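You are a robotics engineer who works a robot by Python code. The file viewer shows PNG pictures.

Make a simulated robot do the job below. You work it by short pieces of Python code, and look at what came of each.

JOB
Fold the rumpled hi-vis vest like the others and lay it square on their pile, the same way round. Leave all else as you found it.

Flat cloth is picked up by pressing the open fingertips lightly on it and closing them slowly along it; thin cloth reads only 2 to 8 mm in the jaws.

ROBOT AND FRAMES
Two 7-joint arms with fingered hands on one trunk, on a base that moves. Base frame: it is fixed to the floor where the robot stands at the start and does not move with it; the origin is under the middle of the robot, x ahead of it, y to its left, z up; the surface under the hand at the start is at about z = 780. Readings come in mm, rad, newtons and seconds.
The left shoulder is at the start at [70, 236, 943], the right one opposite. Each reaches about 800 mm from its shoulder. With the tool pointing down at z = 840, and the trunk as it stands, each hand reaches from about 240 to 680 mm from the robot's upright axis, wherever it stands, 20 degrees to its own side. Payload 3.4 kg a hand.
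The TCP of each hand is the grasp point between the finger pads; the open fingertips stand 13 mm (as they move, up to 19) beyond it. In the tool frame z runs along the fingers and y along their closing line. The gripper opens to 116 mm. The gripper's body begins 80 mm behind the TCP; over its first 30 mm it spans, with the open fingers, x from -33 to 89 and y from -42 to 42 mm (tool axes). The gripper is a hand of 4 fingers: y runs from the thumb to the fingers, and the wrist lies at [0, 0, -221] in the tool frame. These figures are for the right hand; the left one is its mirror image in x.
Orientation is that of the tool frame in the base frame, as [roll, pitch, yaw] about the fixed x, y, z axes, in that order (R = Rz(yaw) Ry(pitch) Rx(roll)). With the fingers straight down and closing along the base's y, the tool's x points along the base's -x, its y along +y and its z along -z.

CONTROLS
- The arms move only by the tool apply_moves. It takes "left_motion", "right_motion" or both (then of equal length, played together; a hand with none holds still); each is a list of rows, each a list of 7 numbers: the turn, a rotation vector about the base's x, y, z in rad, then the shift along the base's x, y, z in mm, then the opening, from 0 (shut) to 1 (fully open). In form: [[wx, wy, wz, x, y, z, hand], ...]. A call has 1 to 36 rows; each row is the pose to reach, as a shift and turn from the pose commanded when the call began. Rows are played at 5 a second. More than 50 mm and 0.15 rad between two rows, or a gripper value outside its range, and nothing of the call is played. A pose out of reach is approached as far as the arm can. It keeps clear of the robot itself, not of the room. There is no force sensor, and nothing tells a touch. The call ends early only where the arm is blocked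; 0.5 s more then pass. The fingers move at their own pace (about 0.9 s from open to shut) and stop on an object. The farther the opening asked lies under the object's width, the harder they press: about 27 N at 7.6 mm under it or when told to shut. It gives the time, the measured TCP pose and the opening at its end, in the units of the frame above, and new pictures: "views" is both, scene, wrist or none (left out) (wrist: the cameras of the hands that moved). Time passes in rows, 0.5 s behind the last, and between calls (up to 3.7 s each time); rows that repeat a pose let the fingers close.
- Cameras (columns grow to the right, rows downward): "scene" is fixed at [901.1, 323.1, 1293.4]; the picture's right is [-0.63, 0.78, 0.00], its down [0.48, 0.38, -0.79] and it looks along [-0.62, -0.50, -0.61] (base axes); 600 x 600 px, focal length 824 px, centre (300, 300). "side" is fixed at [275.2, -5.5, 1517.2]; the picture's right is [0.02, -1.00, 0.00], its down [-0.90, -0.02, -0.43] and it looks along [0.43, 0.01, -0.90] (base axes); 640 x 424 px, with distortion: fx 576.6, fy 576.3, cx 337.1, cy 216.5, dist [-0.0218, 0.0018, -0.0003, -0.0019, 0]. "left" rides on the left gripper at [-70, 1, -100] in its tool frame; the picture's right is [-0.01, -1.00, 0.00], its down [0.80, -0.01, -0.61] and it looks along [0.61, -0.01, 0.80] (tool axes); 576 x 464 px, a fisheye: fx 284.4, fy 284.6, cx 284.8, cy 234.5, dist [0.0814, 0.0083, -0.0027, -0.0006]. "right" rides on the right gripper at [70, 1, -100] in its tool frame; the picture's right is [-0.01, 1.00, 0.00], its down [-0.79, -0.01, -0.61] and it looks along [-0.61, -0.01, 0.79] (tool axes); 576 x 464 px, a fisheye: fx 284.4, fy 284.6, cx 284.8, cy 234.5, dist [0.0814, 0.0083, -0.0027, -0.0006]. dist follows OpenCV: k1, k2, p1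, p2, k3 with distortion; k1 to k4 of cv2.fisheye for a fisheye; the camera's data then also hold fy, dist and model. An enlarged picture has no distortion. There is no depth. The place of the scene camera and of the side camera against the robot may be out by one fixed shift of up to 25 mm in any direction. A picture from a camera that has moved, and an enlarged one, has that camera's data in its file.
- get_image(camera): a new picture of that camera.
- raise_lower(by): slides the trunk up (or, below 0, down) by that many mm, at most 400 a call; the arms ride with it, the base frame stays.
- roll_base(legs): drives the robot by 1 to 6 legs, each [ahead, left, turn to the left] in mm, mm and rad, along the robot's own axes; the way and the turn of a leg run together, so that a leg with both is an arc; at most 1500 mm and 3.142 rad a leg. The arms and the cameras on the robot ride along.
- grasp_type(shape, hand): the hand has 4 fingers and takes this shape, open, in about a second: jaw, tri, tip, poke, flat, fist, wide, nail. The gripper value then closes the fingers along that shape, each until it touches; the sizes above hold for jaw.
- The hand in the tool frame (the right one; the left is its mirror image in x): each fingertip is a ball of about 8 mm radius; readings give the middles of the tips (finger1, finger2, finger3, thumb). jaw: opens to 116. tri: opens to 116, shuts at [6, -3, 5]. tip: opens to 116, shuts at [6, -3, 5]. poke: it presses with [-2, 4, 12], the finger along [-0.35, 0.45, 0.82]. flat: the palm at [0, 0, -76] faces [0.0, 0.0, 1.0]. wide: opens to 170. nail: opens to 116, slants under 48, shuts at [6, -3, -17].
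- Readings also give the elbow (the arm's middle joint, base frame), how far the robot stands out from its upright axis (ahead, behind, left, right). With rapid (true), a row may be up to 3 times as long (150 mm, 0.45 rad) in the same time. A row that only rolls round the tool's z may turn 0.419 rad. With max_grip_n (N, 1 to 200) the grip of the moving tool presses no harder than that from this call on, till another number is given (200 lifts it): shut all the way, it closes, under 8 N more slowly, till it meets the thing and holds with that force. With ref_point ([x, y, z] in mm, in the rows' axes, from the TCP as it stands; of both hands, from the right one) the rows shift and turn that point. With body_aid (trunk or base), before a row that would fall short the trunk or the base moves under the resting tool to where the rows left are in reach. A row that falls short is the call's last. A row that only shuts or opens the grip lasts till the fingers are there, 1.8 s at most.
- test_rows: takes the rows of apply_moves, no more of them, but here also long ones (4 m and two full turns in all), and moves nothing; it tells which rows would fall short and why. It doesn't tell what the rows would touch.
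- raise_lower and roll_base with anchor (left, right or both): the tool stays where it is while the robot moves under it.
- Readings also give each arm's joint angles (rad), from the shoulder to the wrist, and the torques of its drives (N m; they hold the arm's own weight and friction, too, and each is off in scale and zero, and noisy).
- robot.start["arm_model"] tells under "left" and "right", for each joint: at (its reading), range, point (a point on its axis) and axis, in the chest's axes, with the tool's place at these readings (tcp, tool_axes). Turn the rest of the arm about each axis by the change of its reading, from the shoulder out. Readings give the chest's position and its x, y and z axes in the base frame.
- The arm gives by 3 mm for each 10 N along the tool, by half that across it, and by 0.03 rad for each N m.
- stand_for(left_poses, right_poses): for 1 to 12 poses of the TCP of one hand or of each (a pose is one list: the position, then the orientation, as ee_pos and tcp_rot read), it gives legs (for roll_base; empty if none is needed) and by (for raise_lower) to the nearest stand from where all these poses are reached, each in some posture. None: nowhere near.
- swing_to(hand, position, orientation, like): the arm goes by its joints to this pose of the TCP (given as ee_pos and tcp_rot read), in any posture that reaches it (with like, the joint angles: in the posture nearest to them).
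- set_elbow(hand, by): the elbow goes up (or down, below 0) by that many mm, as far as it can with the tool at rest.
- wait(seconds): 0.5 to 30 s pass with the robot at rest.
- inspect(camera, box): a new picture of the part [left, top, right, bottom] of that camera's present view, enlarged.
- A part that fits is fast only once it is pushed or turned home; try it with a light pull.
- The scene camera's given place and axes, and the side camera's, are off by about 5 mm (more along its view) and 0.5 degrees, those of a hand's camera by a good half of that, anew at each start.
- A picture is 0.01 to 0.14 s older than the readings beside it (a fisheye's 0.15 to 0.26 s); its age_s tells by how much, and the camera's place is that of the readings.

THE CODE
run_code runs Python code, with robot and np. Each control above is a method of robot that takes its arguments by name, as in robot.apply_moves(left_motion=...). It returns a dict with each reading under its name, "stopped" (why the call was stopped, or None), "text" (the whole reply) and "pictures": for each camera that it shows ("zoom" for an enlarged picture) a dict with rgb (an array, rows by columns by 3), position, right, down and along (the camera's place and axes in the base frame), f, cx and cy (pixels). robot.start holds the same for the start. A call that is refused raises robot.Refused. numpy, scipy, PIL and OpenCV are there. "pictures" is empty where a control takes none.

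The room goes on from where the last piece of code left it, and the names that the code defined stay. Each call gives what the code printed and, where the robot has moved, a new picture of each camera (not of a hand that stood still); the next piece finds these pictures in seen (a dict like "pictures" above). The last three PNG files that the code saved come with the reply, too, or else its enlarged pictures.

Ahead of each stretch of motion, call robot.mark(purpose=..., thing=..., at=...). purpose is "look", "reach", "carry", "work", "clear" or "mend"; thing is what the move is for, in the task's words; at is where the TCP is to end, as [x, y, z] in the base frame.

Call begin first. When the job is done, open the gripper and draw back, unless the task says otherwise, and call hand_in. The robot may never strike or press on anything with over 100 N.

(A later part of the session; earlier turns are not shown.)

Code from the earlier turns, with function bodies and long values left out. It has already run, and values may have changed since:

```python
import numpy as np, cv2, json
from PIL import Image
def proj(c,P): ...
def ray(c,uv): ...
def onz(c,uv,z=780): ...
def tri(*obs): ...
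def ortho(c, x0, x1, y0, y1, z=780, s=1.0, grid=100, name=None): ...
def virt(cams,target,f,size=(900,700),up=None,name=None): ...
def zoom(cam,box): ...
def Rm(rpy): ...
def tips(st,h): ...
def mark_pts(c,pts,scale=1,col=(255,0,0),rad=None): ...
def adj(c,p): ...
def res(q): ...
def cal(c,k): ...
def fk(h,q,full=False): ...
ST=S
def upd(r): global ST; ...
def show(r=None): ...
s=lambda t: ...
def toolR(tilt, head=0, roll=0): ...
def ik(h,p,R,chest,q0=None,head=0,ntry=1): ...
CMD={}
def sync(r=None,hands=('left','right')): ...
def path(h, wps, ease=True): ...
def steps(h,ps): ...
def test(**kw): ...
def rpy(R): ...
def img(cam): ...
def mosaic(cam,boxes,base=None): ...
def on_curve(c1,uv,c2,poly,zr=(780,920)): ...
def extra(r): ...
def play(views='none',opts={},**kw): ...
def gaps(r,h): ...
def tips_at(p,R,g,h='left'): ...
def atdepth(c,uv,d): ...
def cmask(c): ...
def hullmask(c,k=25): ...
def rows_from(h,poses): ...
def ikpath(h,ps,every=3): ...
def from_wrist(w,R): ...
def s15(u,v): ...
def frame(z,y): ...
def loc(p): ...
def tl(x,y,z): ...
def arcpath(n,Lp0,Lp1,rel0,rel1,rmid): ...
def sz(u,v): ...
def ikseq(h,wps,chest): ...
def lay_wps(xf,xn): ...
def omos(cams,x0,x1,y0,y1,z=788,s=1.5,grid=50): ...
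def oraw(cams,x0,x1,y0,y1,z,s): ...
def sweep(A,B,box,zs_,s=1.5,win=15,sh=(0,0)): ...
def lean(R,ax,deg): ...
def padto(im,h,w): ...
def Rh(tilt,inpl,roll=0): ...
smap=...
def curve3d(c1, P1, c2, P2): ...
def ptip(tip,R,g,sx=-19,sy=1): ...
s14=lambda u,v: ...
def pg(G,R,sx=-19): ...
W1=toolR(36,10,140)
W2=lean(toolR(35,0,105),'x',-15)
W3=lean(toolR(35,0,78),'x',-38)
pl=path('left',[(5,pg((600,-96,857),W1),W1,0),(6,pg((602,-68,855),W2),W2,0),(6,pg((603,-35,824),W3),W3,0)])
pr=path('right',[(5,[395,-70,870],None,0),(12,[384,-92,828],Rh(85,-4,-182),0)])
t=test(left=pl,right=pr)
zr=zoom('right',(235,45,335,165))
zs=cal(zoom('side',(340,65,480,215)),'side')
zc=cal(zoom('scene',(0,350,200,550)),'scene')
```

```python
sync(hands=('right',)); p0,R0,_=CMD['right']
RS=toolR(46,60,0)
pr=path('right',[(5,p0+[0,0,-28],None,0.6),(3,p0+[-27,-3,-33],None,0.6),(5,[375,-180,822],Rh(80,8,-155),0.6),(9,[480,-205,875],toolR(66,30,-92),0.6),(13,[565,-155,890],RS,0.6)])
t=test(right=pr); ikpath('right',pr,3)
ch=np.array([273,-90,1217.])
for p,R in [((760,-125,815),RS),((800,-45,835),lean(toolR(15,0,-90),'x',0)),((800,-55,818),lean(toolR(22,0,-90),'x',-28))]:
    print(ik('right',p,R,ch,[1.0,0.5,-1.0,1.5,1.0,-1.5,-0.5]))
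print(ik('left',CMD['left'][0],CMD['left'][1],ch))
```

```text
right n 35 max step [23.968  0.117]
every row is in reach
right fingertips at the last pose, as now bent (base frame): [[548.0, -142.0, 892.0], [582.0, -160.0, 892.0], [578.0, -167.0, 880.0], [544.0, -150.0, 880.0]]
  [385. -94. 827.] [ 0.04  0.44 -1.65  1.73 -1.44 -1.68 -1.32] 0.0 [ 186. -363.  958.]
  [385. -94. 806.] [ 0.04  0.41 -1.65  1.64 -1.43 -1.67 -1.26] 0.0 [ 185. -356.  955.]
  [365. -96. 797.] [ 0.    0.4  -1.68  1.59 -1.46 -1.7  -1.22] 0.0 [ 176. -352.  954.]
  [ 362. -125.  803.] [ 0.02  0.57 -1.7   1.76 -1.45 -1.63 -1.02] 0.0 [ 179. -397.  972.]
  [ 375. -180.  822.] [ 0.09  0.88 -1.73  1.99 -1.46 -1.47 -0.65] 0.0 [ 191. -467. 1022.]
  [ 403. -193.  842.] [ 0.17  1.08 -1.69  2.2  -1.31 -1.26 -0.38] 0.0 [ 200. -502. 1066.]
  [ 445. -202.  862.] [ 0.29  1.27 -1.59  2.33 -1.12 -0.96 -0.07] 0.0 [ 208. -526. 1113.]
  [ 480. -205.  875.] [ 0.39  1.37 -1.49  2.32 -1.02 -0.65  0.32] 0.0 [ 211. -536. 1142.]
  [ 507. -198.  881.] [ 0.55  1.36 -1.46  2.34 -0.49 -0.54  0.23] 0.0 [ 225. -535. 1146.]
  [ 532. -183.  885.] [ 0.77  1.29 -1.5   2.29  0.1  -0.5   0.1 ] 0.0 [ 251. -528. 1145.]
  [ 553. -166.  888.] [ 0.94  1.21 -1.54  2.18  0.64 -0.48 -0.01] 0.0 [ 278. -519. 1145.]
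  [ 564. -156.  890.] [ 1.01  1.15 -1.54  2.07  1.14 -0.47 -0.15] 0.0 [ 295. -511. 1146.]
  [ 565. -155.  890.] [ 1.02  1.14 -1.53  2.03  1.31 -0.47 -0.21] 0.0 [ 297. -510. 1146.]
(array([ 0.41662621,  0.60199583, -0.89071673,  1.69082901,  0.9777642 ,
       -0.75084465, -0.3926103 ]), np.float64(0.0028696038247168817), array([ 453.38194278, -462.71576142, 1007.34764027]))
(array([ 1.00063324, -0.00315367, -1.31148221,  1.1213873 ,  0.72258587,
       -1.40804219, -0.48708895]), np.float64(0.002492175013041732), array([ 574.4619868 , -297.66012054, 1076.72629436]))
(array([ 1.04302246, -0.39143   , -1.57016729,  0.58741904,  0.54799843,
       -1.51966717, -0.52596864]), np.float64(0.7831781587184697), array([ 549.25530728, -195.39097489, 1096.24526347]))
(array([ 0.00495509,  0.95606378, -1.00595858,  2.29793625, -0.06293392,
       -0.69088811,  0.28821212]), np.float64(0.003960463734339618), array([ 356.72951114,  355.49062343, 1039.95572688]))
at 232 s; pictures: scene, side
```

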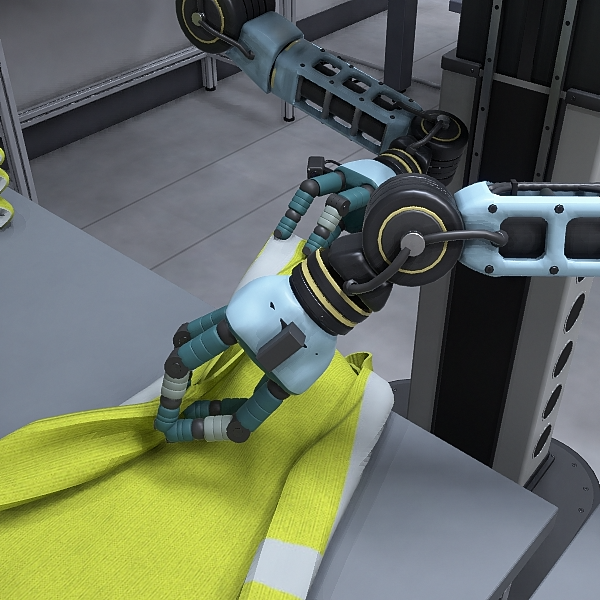

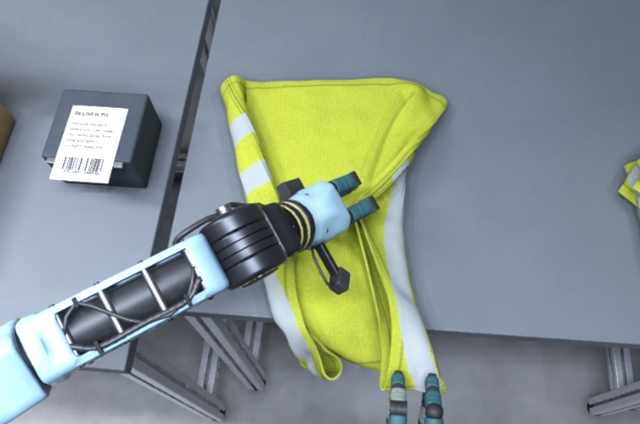

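```python
robot.mark(purpose='clear',thing='right shoulder strap',at=[356,-97,795])
pr=path('right',[(5,p0+[0,0,-28],None,0.6),(3,p0+[-29,-3,-34],None,0.6)])
play(right=pr); print(tips(ST,'right').round())
zs=cal(zoom('side',(290,250,480,424)),'side'); zr=zoom('right',(150,60,450,330))
Image.fromarray(np.hstack([np.pad(zs['rgb'],((0,576-zs['rgb'].shape[0]),(0,0),(0,0))),zr['rgb']])).save('z1.png')
```

```text
["right joints allow a turn about the tool's z of: [4.189, -1.745]"]
right at [354.5, -97.6, 793.8] err [-1.8 -0.3 -1.7] 0.001 w 69.8 gaps [84.2, 85.1]
[[ 354. -119.  753.]
 [ 357.  -80.  750.]
 [ 365.  -77.  834.]
 [ 362. -116.  837.]]
at 235 s; pictures: scene, right, side, z1.png
```

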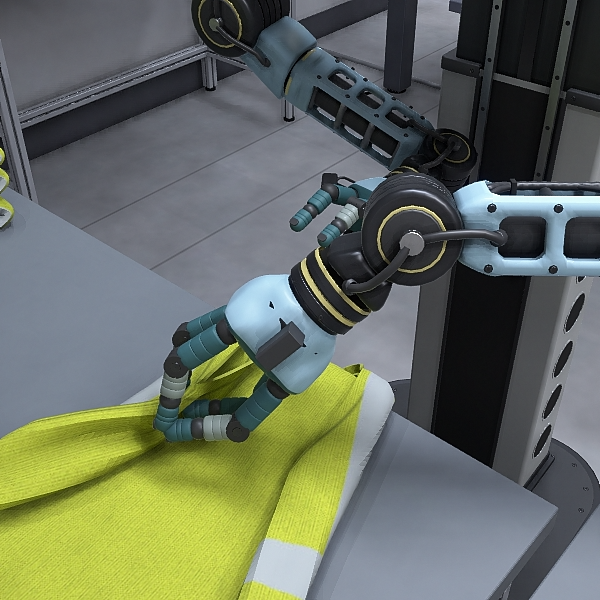

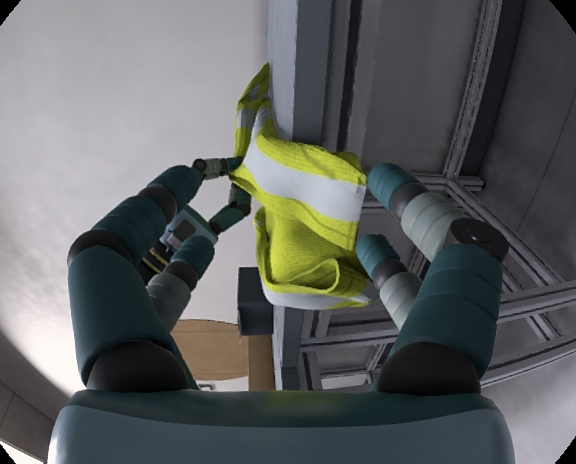

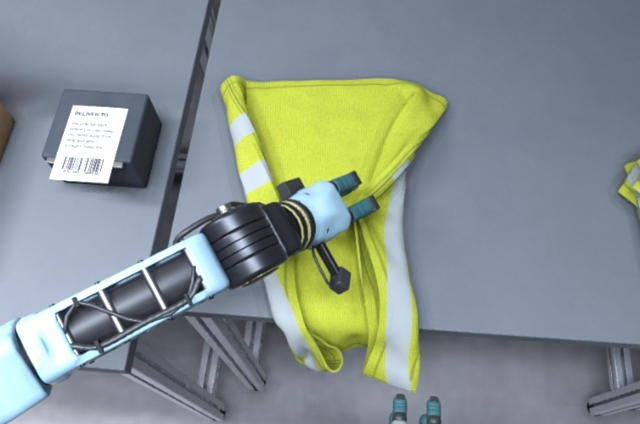

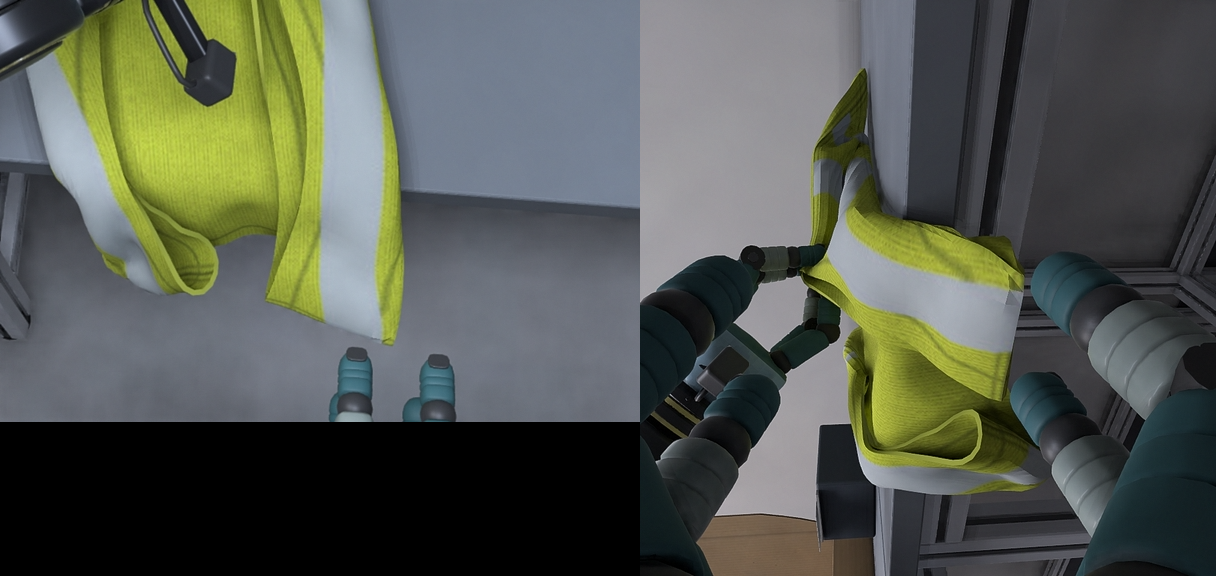

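```python
robot.mark(purpose='reach',thing='right side seam of the vest near the hem',at=[760,-125,815])
pr=path('right',[(5,[368,-180,822],Rh(80,8,-155),0.6),(9,[480,-205,875],toolR(66,30,-92),0.6),(13,[565,-155,890],RS,0.6)])
t=test(right=pr)
if 'every row is in reach' in t['text']:
    play(right=pr); show()
    sd=smap()
```

```text
right n 27 max step [24.286  0.117]
every row is in reach
right fingertips at the last pose, as now bent (base frame): [[563.0, -116.0, 915.0], [597.0, -135.0, 916.0], [567.0, -186.0, 855.0], [534.0, -168.0, 854.0]]
["right joints allow a turn about the tool's z of: [3.316, -4.014]"]
right at [563.8, -155.7, 888.3] err [-1.2 -0.7 -1.7] 0.004 w 69.9 gaps [85.7, 85.1]
left [615.9 -24.2 832.8] [ 2.323 -0.317  0.566] w 1.9 q [ 0.5   0.6  -1.09  1.79  0.39 -0.7   0.01] elb [ 308.  330. 1012.]
right [ 563.8 -155.7  888.3] [2.340e+00 2.000e-03 2.621e+00] w 69.9 q [ 1.08  1.15 -1.6   2.05  1.29 -0.45 -0.18] elb [ 298. -509. 1151.]
base [107.1, -35.2, -0.003] chest [111.4, -36.8, 1216.6] t 241.2
at 241 s; pictures: scene, right, side, map.png
```

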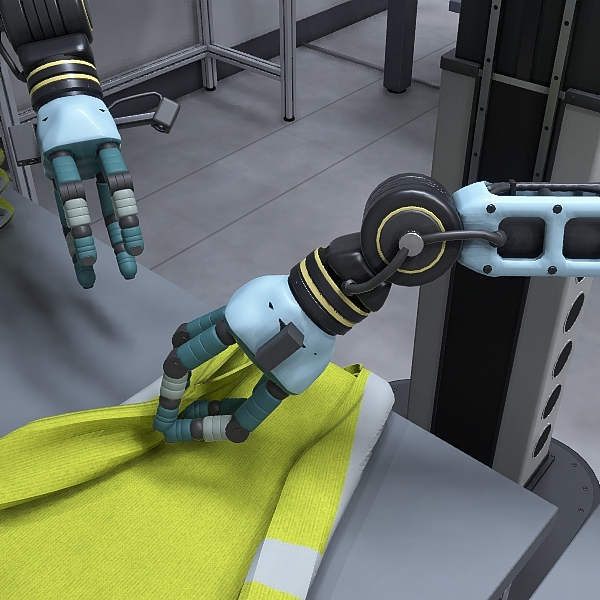

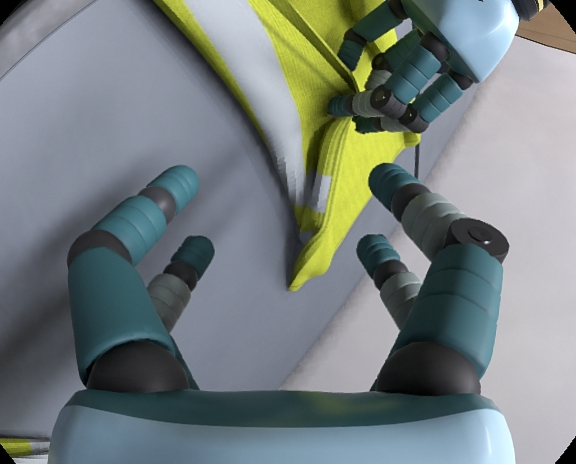

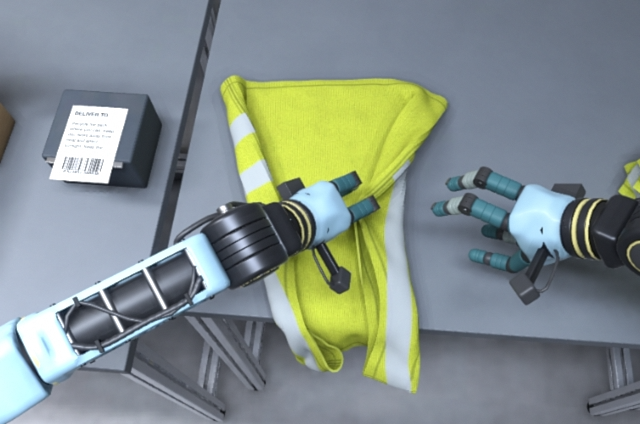

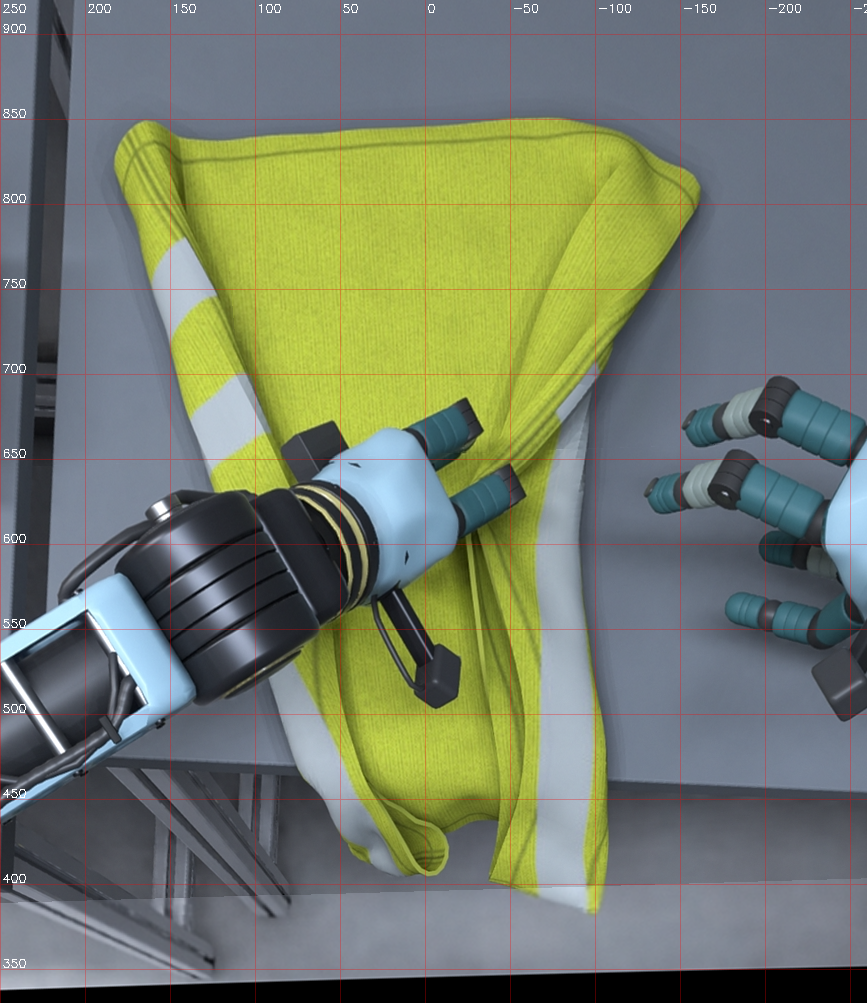

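```python
zsL=cal(zoom('side',(200,60,330,210)),'side'); zcL=cal(zoom('scene',(150,400,400,600)),'scene')
for n,z in (('z2',zsL),('z3',zcL)): Image.fromarray(cv2.resize(z['rgb'],None,fx=1.5,fy=1.5,interpolation=cv2.INTER_CUBIC)).save(n+'.png')
```

```text
at 241 s; pictures: z2.png, z3.png
```

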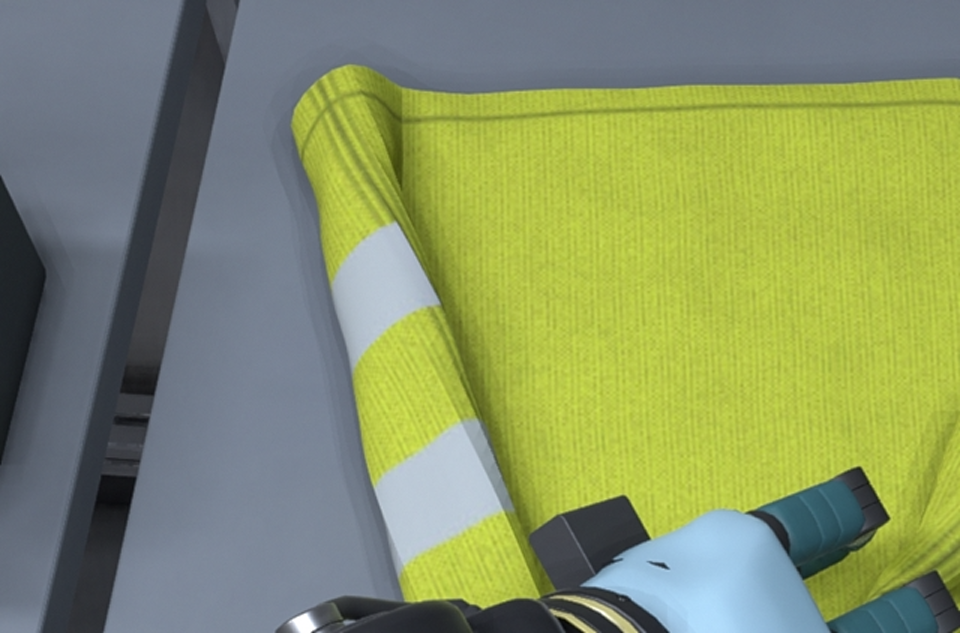

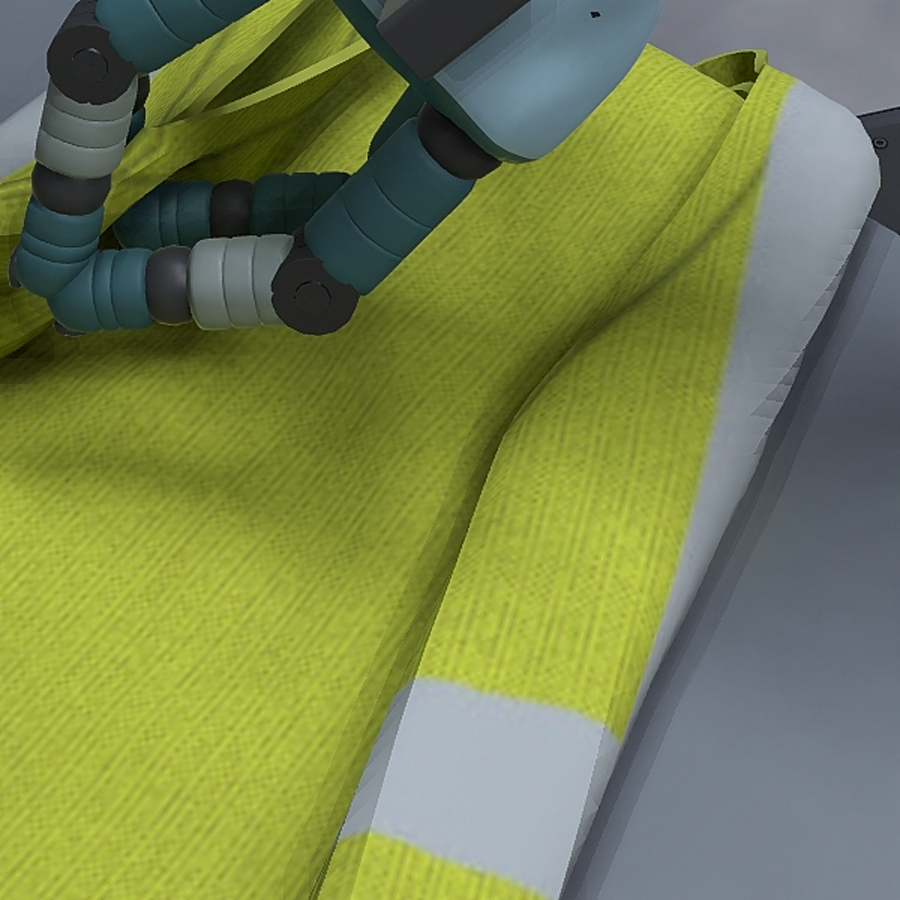

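```python
print(tri((zsL,s15(465,421)),(zcL,s15(372,832))),tri((zsL,s15(503,511)),(zcL,s15(415,678))))
for uv,z in [((352,67),806),((362,140),806),((395,224),808),((437,305),810),((293,125),790),((402,150),790),((332,285),792),((355,370),792),((450,92),788),((900,78),788)]: print(uv,onz(zsL,s15(*uv),z).round())
robot.mark(purpose='reach',thing='right side seam of the vest near the hem',at=[760,-125,815])
r=robot.roll_base(legs=[[70,-58,0],[96,0,0]],anchor='left'); upd(r); print(r['stopped']); show(); sync()
```

```text
(array([684.2, 107.3, 812.5]), array([1.7, 1.7])) (array([652.8,  91.7, 810.4]), array([0.7, 0.7]))
(352, 67) [834. 159. 806.]
(362, 140) [802. 153. 806.]
(395, 224) [765. 137. 808.]
(437, 305) [731. 119. 810.]
(293, 125) [820. 182. 790.]
(402, 150) [810. 141. 790.]
(332, 285) [750. 160. 792.]
(355, 370) [716. 148. 792.]
(450, 92) [838. 127. 788.]
(900, 78) [850. -37. 788.]
None
left [615.4 -24.  833.1] [ 2.323 -0.317  0.566] w 1.9 q [-0.04  0.98 -0.97  2.32 -0.08 -0.69  0.29] elb [ 350.  354. 1040.]
right [ 730.6 -213.6  888.6] [ 2.338e+00 -1.000e-03  2.619e+00] w 69.9 q [ 1.08  1.15 -1.6   2.04  1.3  -0.45 -0.19] elb [ 463. -569. 1151.]
base [273.4, -92.6, -0.003] chest [276.2, -94.3, 1216.1] t 245.7
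at 246 s; pictures: scene, right, side
```

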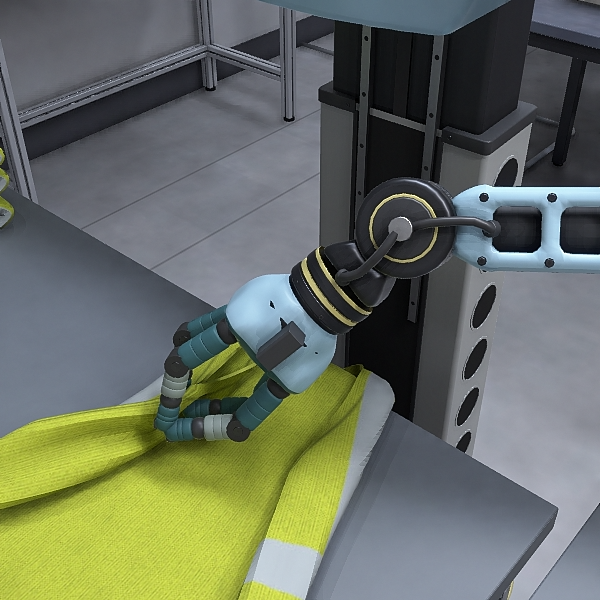

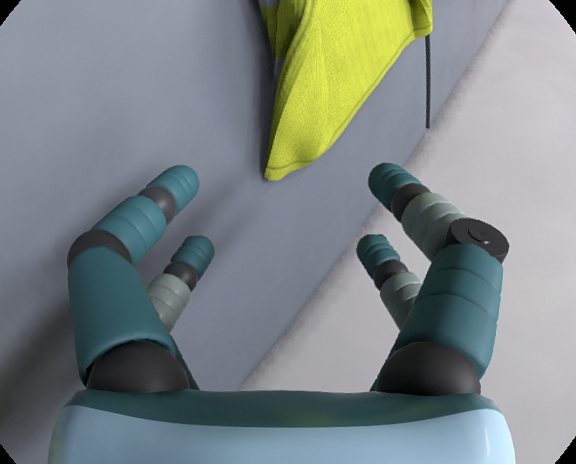

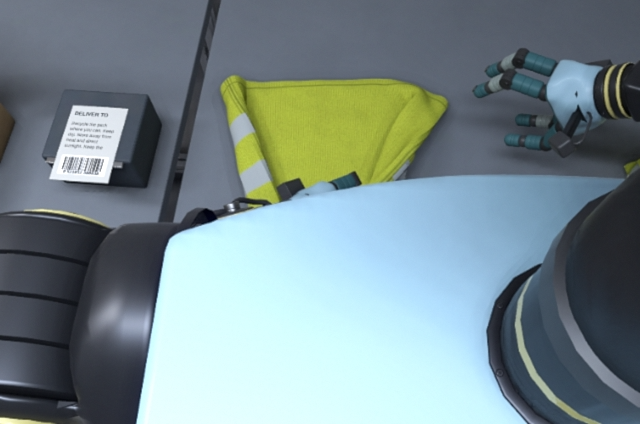

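```python
def pL(L,R,g,sy=-1): return np.array(L,float)-R@np.array([0,sy*(6.5+59.5*g),5])
RS=toolR(46,58,0)
pr=path('right',[(5,pL((728,-155,796),RS,0.6),RS,0.6),(3,pL((744,-130,791),RS,0.6),None,None),(3,pL((759,-117,800),RS,0.6),None,None),(4,pL((778,-117,828),RS,0.6),None,None)])
t=test(right=pr)
if 'every row is in reach' in t['text']:
    play(right=pr); print(tips(ST,'right').round())
    zr=zoom('right',(170,60,400,290)); zs=cal(zoom('side',(340,65,500,175)),'side')
    Image.fromarray(np.hstack([np.pad(zs['rgb'],((0,576-zs['rgb'].shape[0]),(0,0),(0,0))),zr['rgb']])).save('z1.png')
```

```text
right n 15 max step [2.7152e+01 7.0000e-03]
every row is in reach
right fingertips at the last pose, as now bent (base frame): [[792.0, -57.0, 889.0], [824.0, -77.0, 889.0], [793.0, -127.0, 828.0], [761.0, -107.0, 828.0]]
["right joints allow a turn about the tool's z of: [3.84, -5.585]"]
right at [791.0, -95.7, 862.7] err [-0.6 -0.5  0.9] 0.008 w 69.9 gaps [85.7, 85.1]
[[ 792.  -57.  890.]
 [ 825.  -77.  890.]
 [ 794. -127.  829.]
 [ 761. -108.  829.]]
at 250 s; pictures: scene, right, side, z1.png
```

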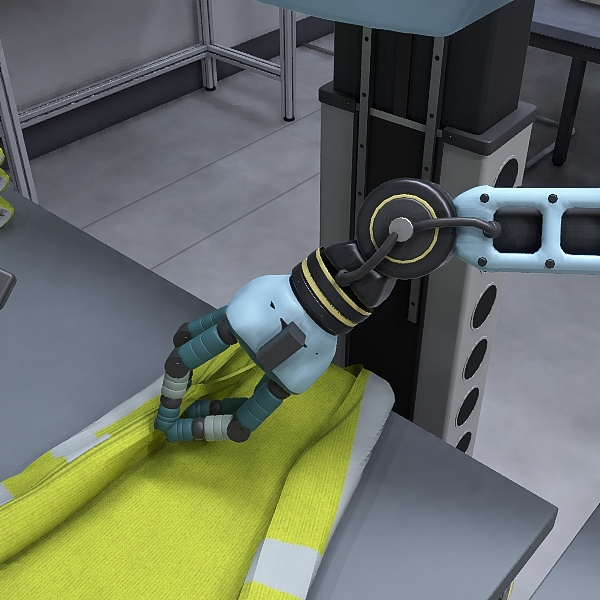

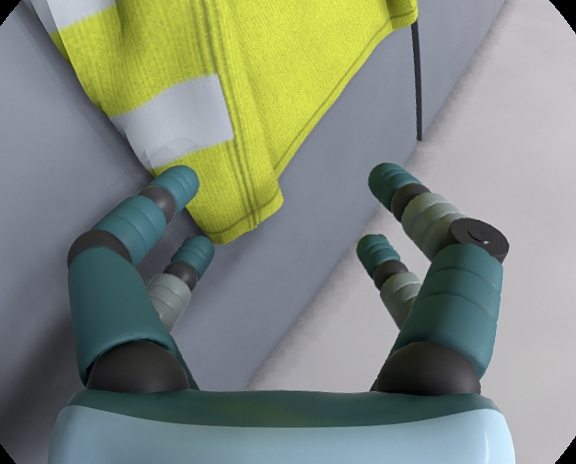

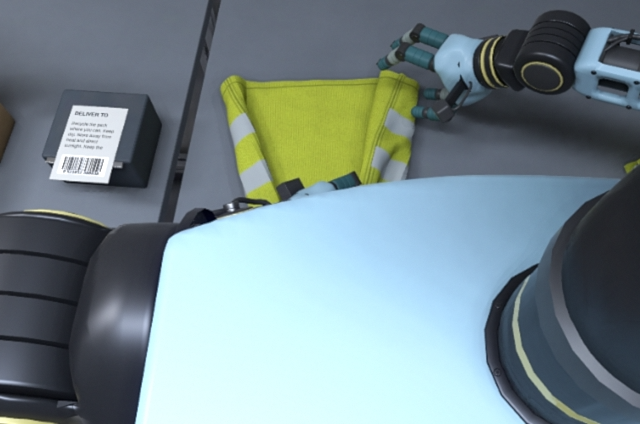

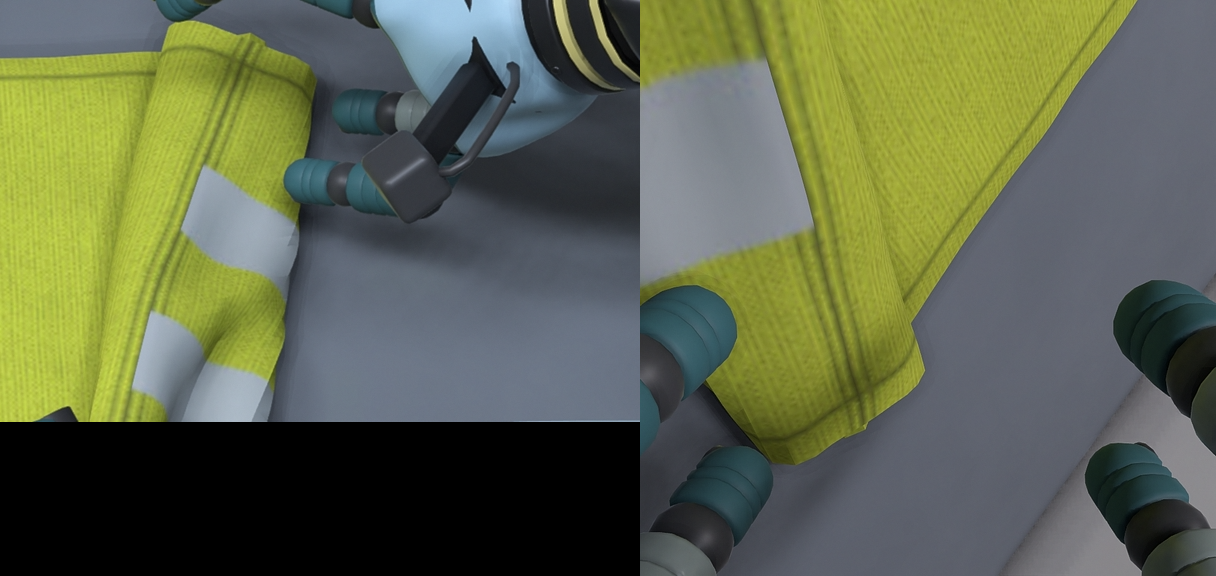

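```python
sd=mosaic('side',[(200,50,340,200),(320,50,460,200)])
Image.fromarray(omos(sd,620,900,-200,230,z=795,s=2.4)).save('map.png')
zr=zoom('right',(40,0,320,260)); Image.fromarray(cv2.resize(zr['rgb'],None,fx=1.5,fy=1.5,interpolation=cv2.INTER_CUBIC)).save('z1.png')
zc=cal(zoom('scene',(0,330,260,590)),'scene'); Image.fromarray(cv2.resize(zc['rgb'],None,fx=1.5,fy=1.5,interpolation=cv2.INTER_CUBIC)).save('z3.png')
```

```text
at 250 s; pictures: map.png, z1.png, z3.png
```

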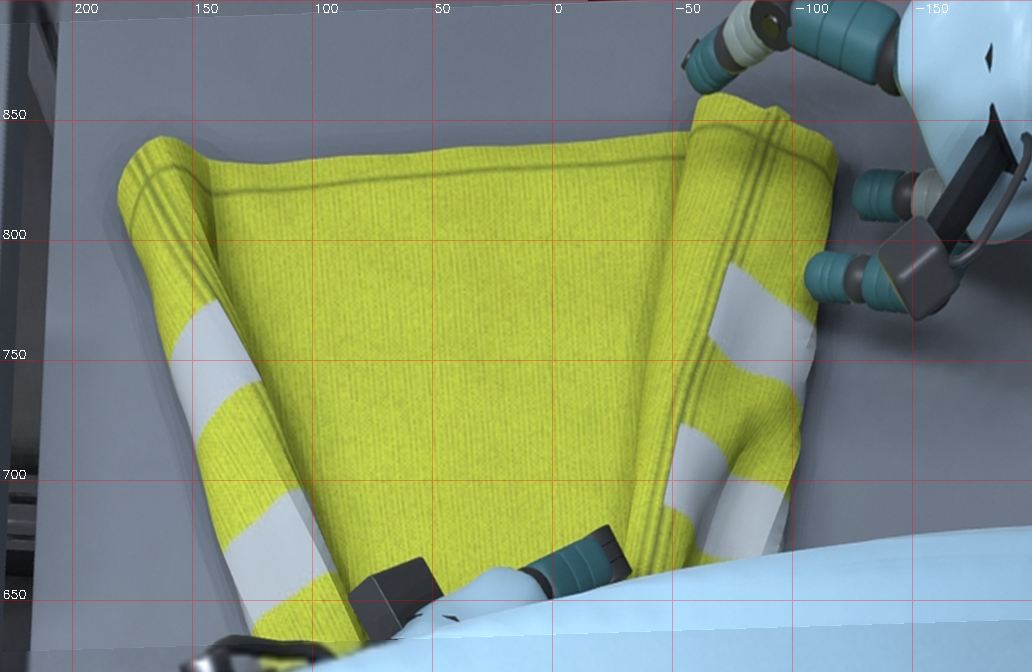

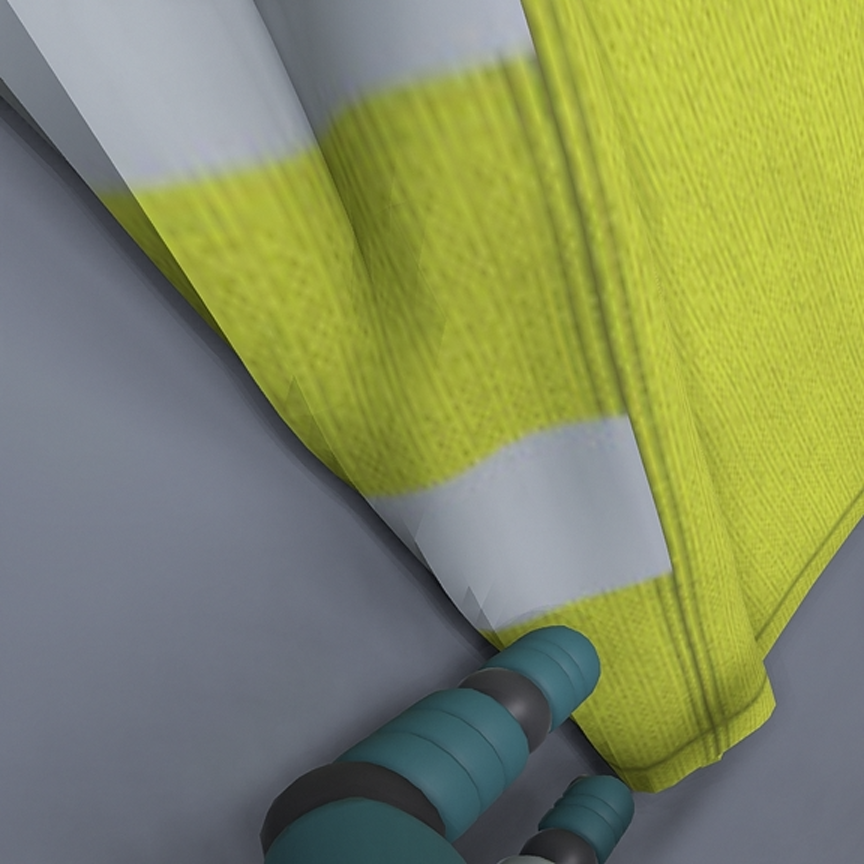

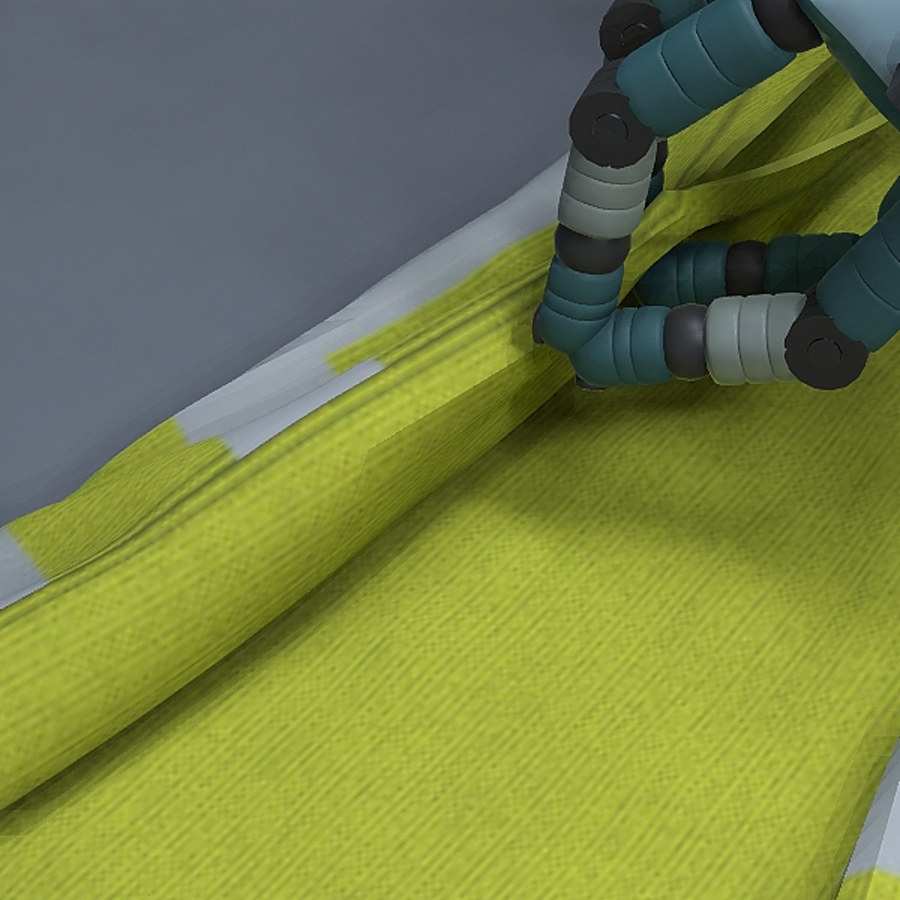

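```python
def m2uv(c,px,py,x1,y1,s,z): return proj(c,np.array([x1-py/s,y1-px/s,z]))
c0=sd[0]
for (px,py),uv in [((730,262),(671,571)),((709,334),(626,414)),((682,423),(541,58)),((778,108),(722,762)),((700,97),(775,705)),((836,150),(640,790)),((690,132),(765,660))]:
    print(tri((c0,m2uv(c0,px,py,900,230,2.4,795)),(zr,s15(*uv))))
```

```text
(array([775.5, -72.1, 816. ]), array([0., 0.]))
(array([742.3, -63.2, 821.9]), array([0.1, 0.1]))
(array([702.2, -51.4, 829.9]), array([0.6, 0.6]))
(array([848.2, -93.4, 803.9]), array([0.4, 0.4]))
(array([858.5, -62.2, 798. ]), array([1.3, 1.3]))
(array([ 841.9, -118.8,  788.7]), array([0.8, 0.8]))
(array([840. , -56.7, 799.6]), array([1.1, 1.1]))
at 250 s; pictures: none, as the robot has not moved
```

```python
W4=lean(toolR(32,0,85),'x',-28); R2=toolR(46,76,0)
robot.mark(purpose='work',thing='even out the folded right side of the vest',at=list(pg((607,-82,814),W4).round()))
pl=path('left',[(4,pg((605,-58,824),lean(toolR(33,0,82),'x',-33)),lean(toolR(33,0,82),'x',-33),0),(5,pg((607,-82,814),W4),W4,0),(5,None,None,0)])
pr=path('right',[(4,pL((792,-126,812),R2,0.6),R2,None),(2,pL((794,-114,807),R2,0.6),None,None),(5,pL((796,-74,808),R2,0.6),None,None),(3,pL((796,-72,850),R2,0.6),None,None)])
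t=test(left=pl,right=pr)
if 'every row is in reach' in t['text']:
    play(left=pl,right=pr)
    sd=mosaic('side',[(200,50,340,200),(320,50,460,200)])
    Image.fromarray(omos(sd,620,900,-200,230,z=795,s=2.4)).save('map.png')
```

```text
left n 14 max step [8.103 0.036]
right n 14 max step [20.139  0.079]
every row is in reach
left fingertips at the last pose, as now bent (base frame): [[607.0, -86.0, 818.0], [641.0, -73.0, 831.0], [640.0, -65.0, 826.0], [608.0, -72.0, 810.0]]
right fingertips at the last pose, as now bent (base frame): [[791.0, -10.0, 911.0], [828.0, -19.0, 911.0], [813.0, -76.0, 850.0], [776.0, -68.0, 850.0]]
["left joints allow a turn about the tool's z of: [4.363, -2.793]", "right joints allow a turn about the tool's z of: [3.665, -2.269]"]
left at [620.7, -73.3, 825.1] err [-0.2  0.9  0. ] 0.002 w 1.9 gaps [15.3, 10.5]
right at [800.6, -47.2, 884.3] err [-1.6 -0.2  0.5] 0.005 w 69.9 gaps [85.7, 85.1]
at 253 s; pictures: scene, right, left, side, map.png
```

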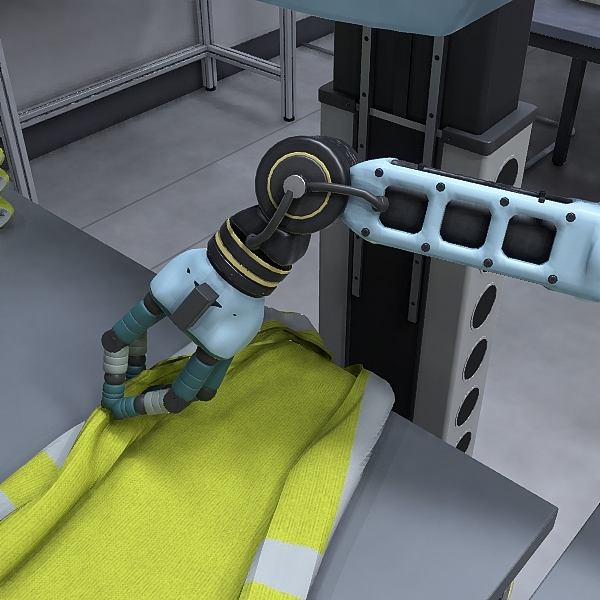

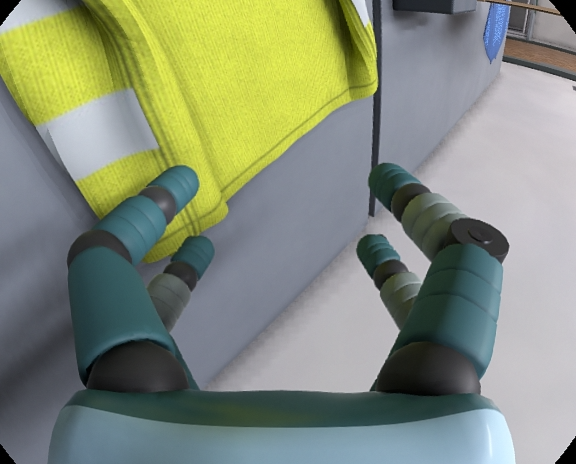

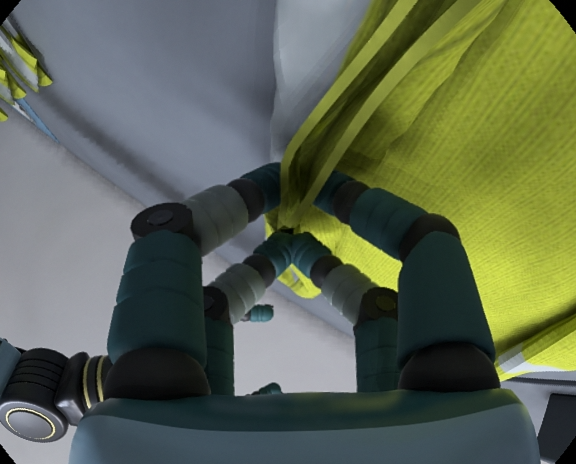

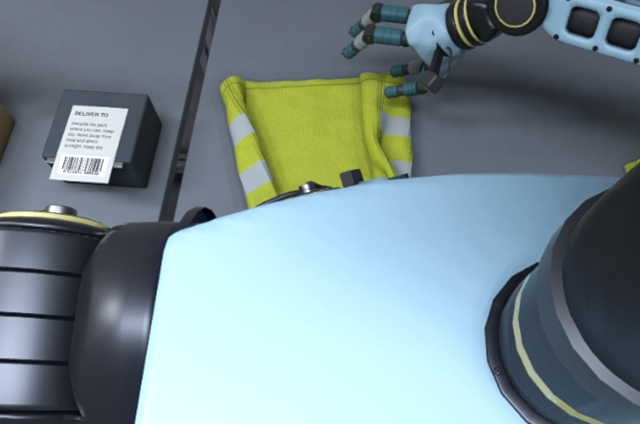

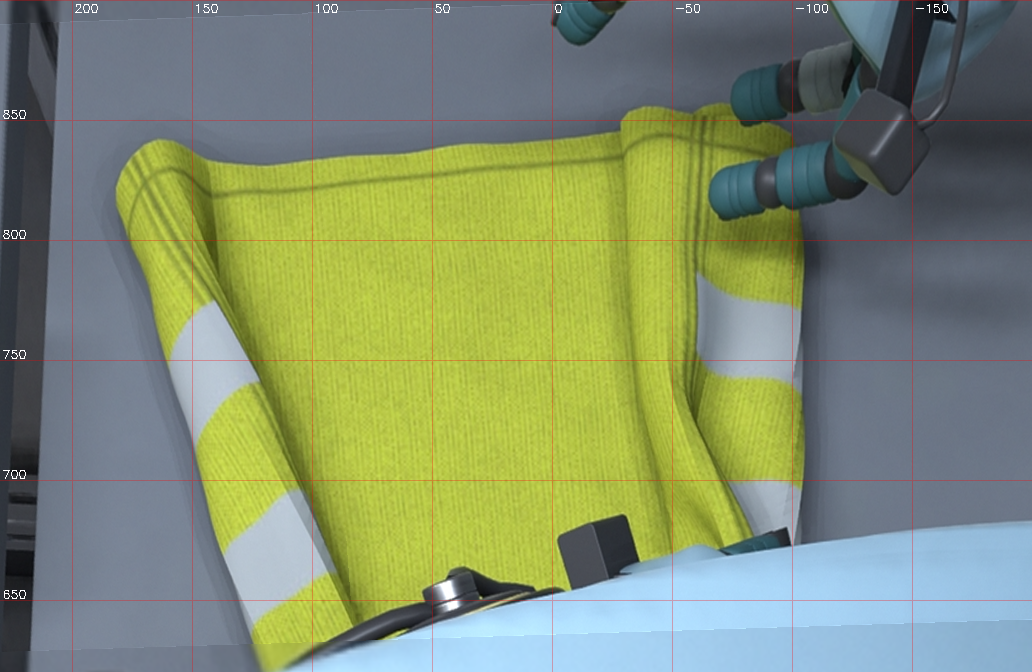

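```python
zc=cal(zoom('scene',(0,290,290,580)),'scene'); Image.fromarray(cv2.resize(zc['rgb'],None,fx=1.5,fy=1.5,interpolation=cv2.INTER_CUBIC)).save('z3.png')
zl=zoom('left',(200,0,500,300)); Image.fromarray(cv2.resize(zl['rgb'],None,fx=1.5,fy=1.5,interpolation=cv2.INTER_CUBIC)).save('z1.png')
Image.fromarray(omos([img('left')[0]],420,720,-200,150,z=786,s=2.4)).save('map.png')
```

```text
at 253 s; pictures: z3.png, z1.png, map.png
```

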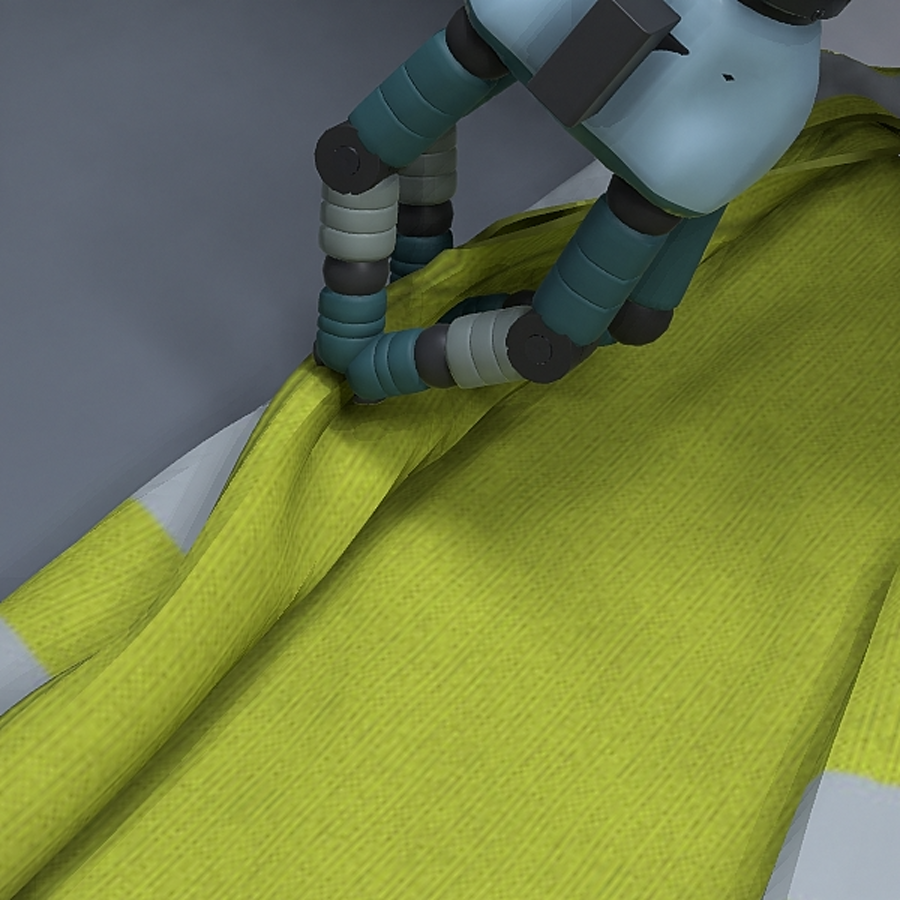

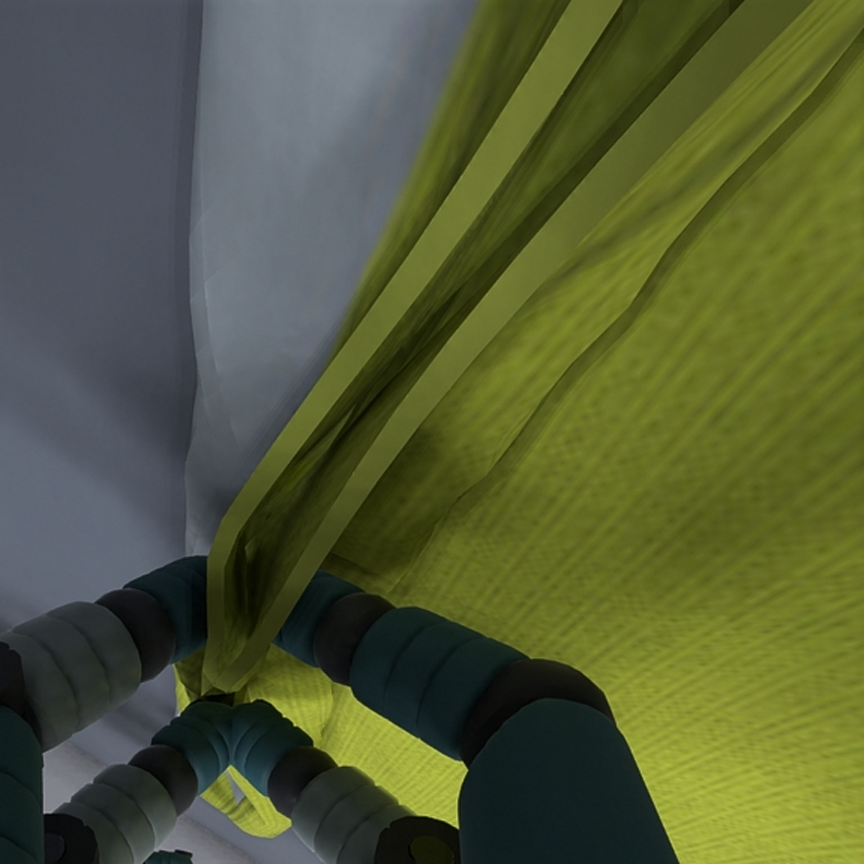

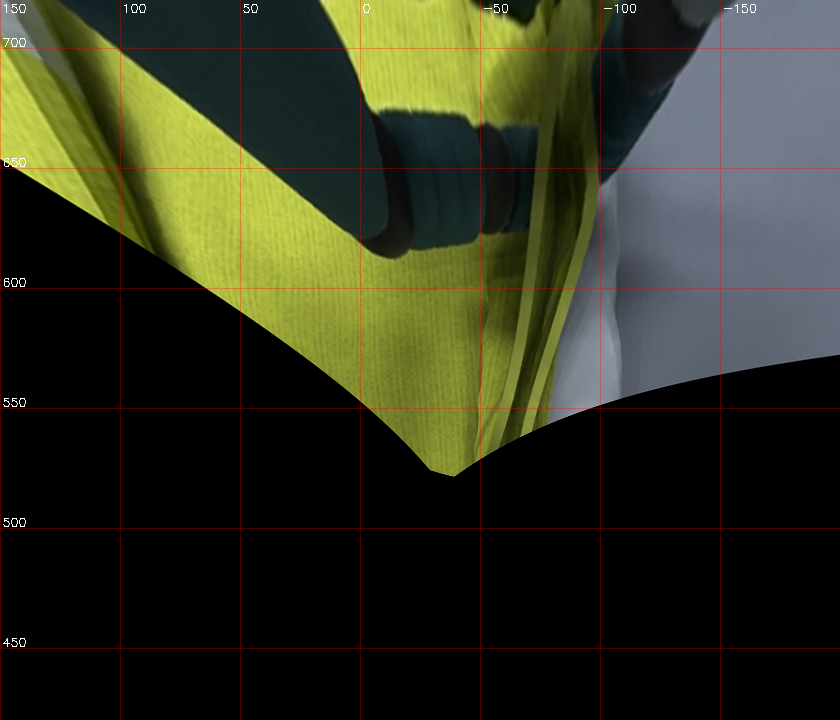

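```python
W5=lean(toolR(30,0,85),'x',-30); pe=pg((606,-56,815),W5); RLh=toolR(0,19,90)
robot.mark(purpose='work',thing='lay the right armpit corner flat',at=list(pe.round()))
pl=path('left',[(4,pe,W5,0),(3,pe+[0,4,2],None,0.25)])
t=test(left=pl); play(left=pl)
robot.mark(purpose='reach',thing='left side seam of the vest near the hem',at=[790,152,801])
pl=path('left',[(4,pe-45*W5[:,2]+[0,16,-2],None,0.3),(7,[690,85,900],lean(toolR(12,10,88),'x',-12),0.45),(7,[788,152,862],RLh,0.5)])
pr=path('right',[(8,[795,-130,905],toolR(25,105,0),0.55),(10,[795,-200,905],toolR(0,170,0),0.5)])
t=test(left=pl,right=pr); ikpath('right',pr,4)
if 'every row is in reach' in t['text'] and steps('right',pr)[1]<0.15:
    play(left=pl,right=pr); show()
    sd=mosaic('side',[(200,50,340,200),(320,50,460,200)])
    Image.fromarray(omos(sd,620,900,-200,230,z=795,s=2.4)).save('map.png')
```

```text
left n 7 max step [8.852 0.012]
every row is in reach
left fingertips at the last pose, as now bent (base frame): [[606.0, -56.0, 822.0], [640.0, -43.0, 832.0], [640.0, -35.0, 827.0], [606.0, -42.0, 813.0]]
["left joints allow a turn about the tool's z of: [4.189, -3.316]"]
left at [620.2, -42.3, 826.9] err [-0.2  1.8 -0.5] 0.005 w 28.9 gaps [46.7, 43.3]
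left n 18 max step [24.067  0.065]
right n 18 max step [14.382  0.121]
every row is in reach
left fingertips at the last pose, as now bent (base frame): [[778.0, 125.0, 856.0], [813.0, 139.0, 856.0], [799.0, 180.0, 856.0], [763.0, 169.0, 856.0]]
right fingertips at the last pose, as now bent (base frame): [[748.0, -211.0, 900.0], [755.0, -174.0, 900.0], [839.0, -189.0, 900.0], [833.0, -226.0, 900.0]]
  [802. -50. 885.] [ 1.16  0.45 -1.53  1.38  1.68 -0.71 -0.68] 0.0 [ 581. -425. 1116.]
  [797. -94. 898.] [ 1.26  0.45 -1.53  1.31  1.77 -1.01 -0.94] 0.0 [ 589. -425. 1139.]
  [ 795. -139.  905.] [ 1.34  0.43 -1.56  1.24  1.77 -1.25 -1.22] 0.0 [ 597. -419. 1159.]
  [ 795. -176.  905.] [ 1.4   0.43 -1.62  1.26  1.68 -1.35 -1.61] 0.0 [ 599. -421. 1172.]
  [ 795. -199.  905.] [ 1.46  0.45 -1.69  1.36  1.55 -1.38 -1.94] 0.0 [ 599. -426. 1185.]
  [ 795. -200.  905.] [ 1.47  0.45 -1.71  1.39  1.52 -1.37 -2.01] 0.0 [ 599. -426. 1188.]
["left joints allow a turn about the tool's z of: [2.443, -4.538]", "right joints allow a turn about the tool's z of: [5.061, -0.873]"]
left at [787.9, 154.0, 861.9] err [-0.1  2.  -0.1] 0.005 w 56.9 gaps [72.9, 73.9]
right at [794.8, -200.2, 904.0] err [-0.2 -0.2 -1. ] 0.002 w 58.6 gaps [75.0, 73.4]
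left [787.9 154.  861.9] [ 3.138e+00 -2.000e-03  3.340e-01] w 56.9 q [ 0.84  0.73 -0.94  1.52  1.04 -1.62 -0.64] elb [ 521.  306. 1082.]
right [ 794.8 -200.2  904. ] [-3.14   0.    -1.746] w 58.6 q [ 1.48  0.46 -1.72  1.42  1.51 -1.37 -2.  ] elb [ 600. -429. 1190.]
base [273.2, -92.6, -0.003] chest [278.2, -94.7, 1216.6] t 259.9
at 260 s; pictures: scene, right, left, side, map.png
```

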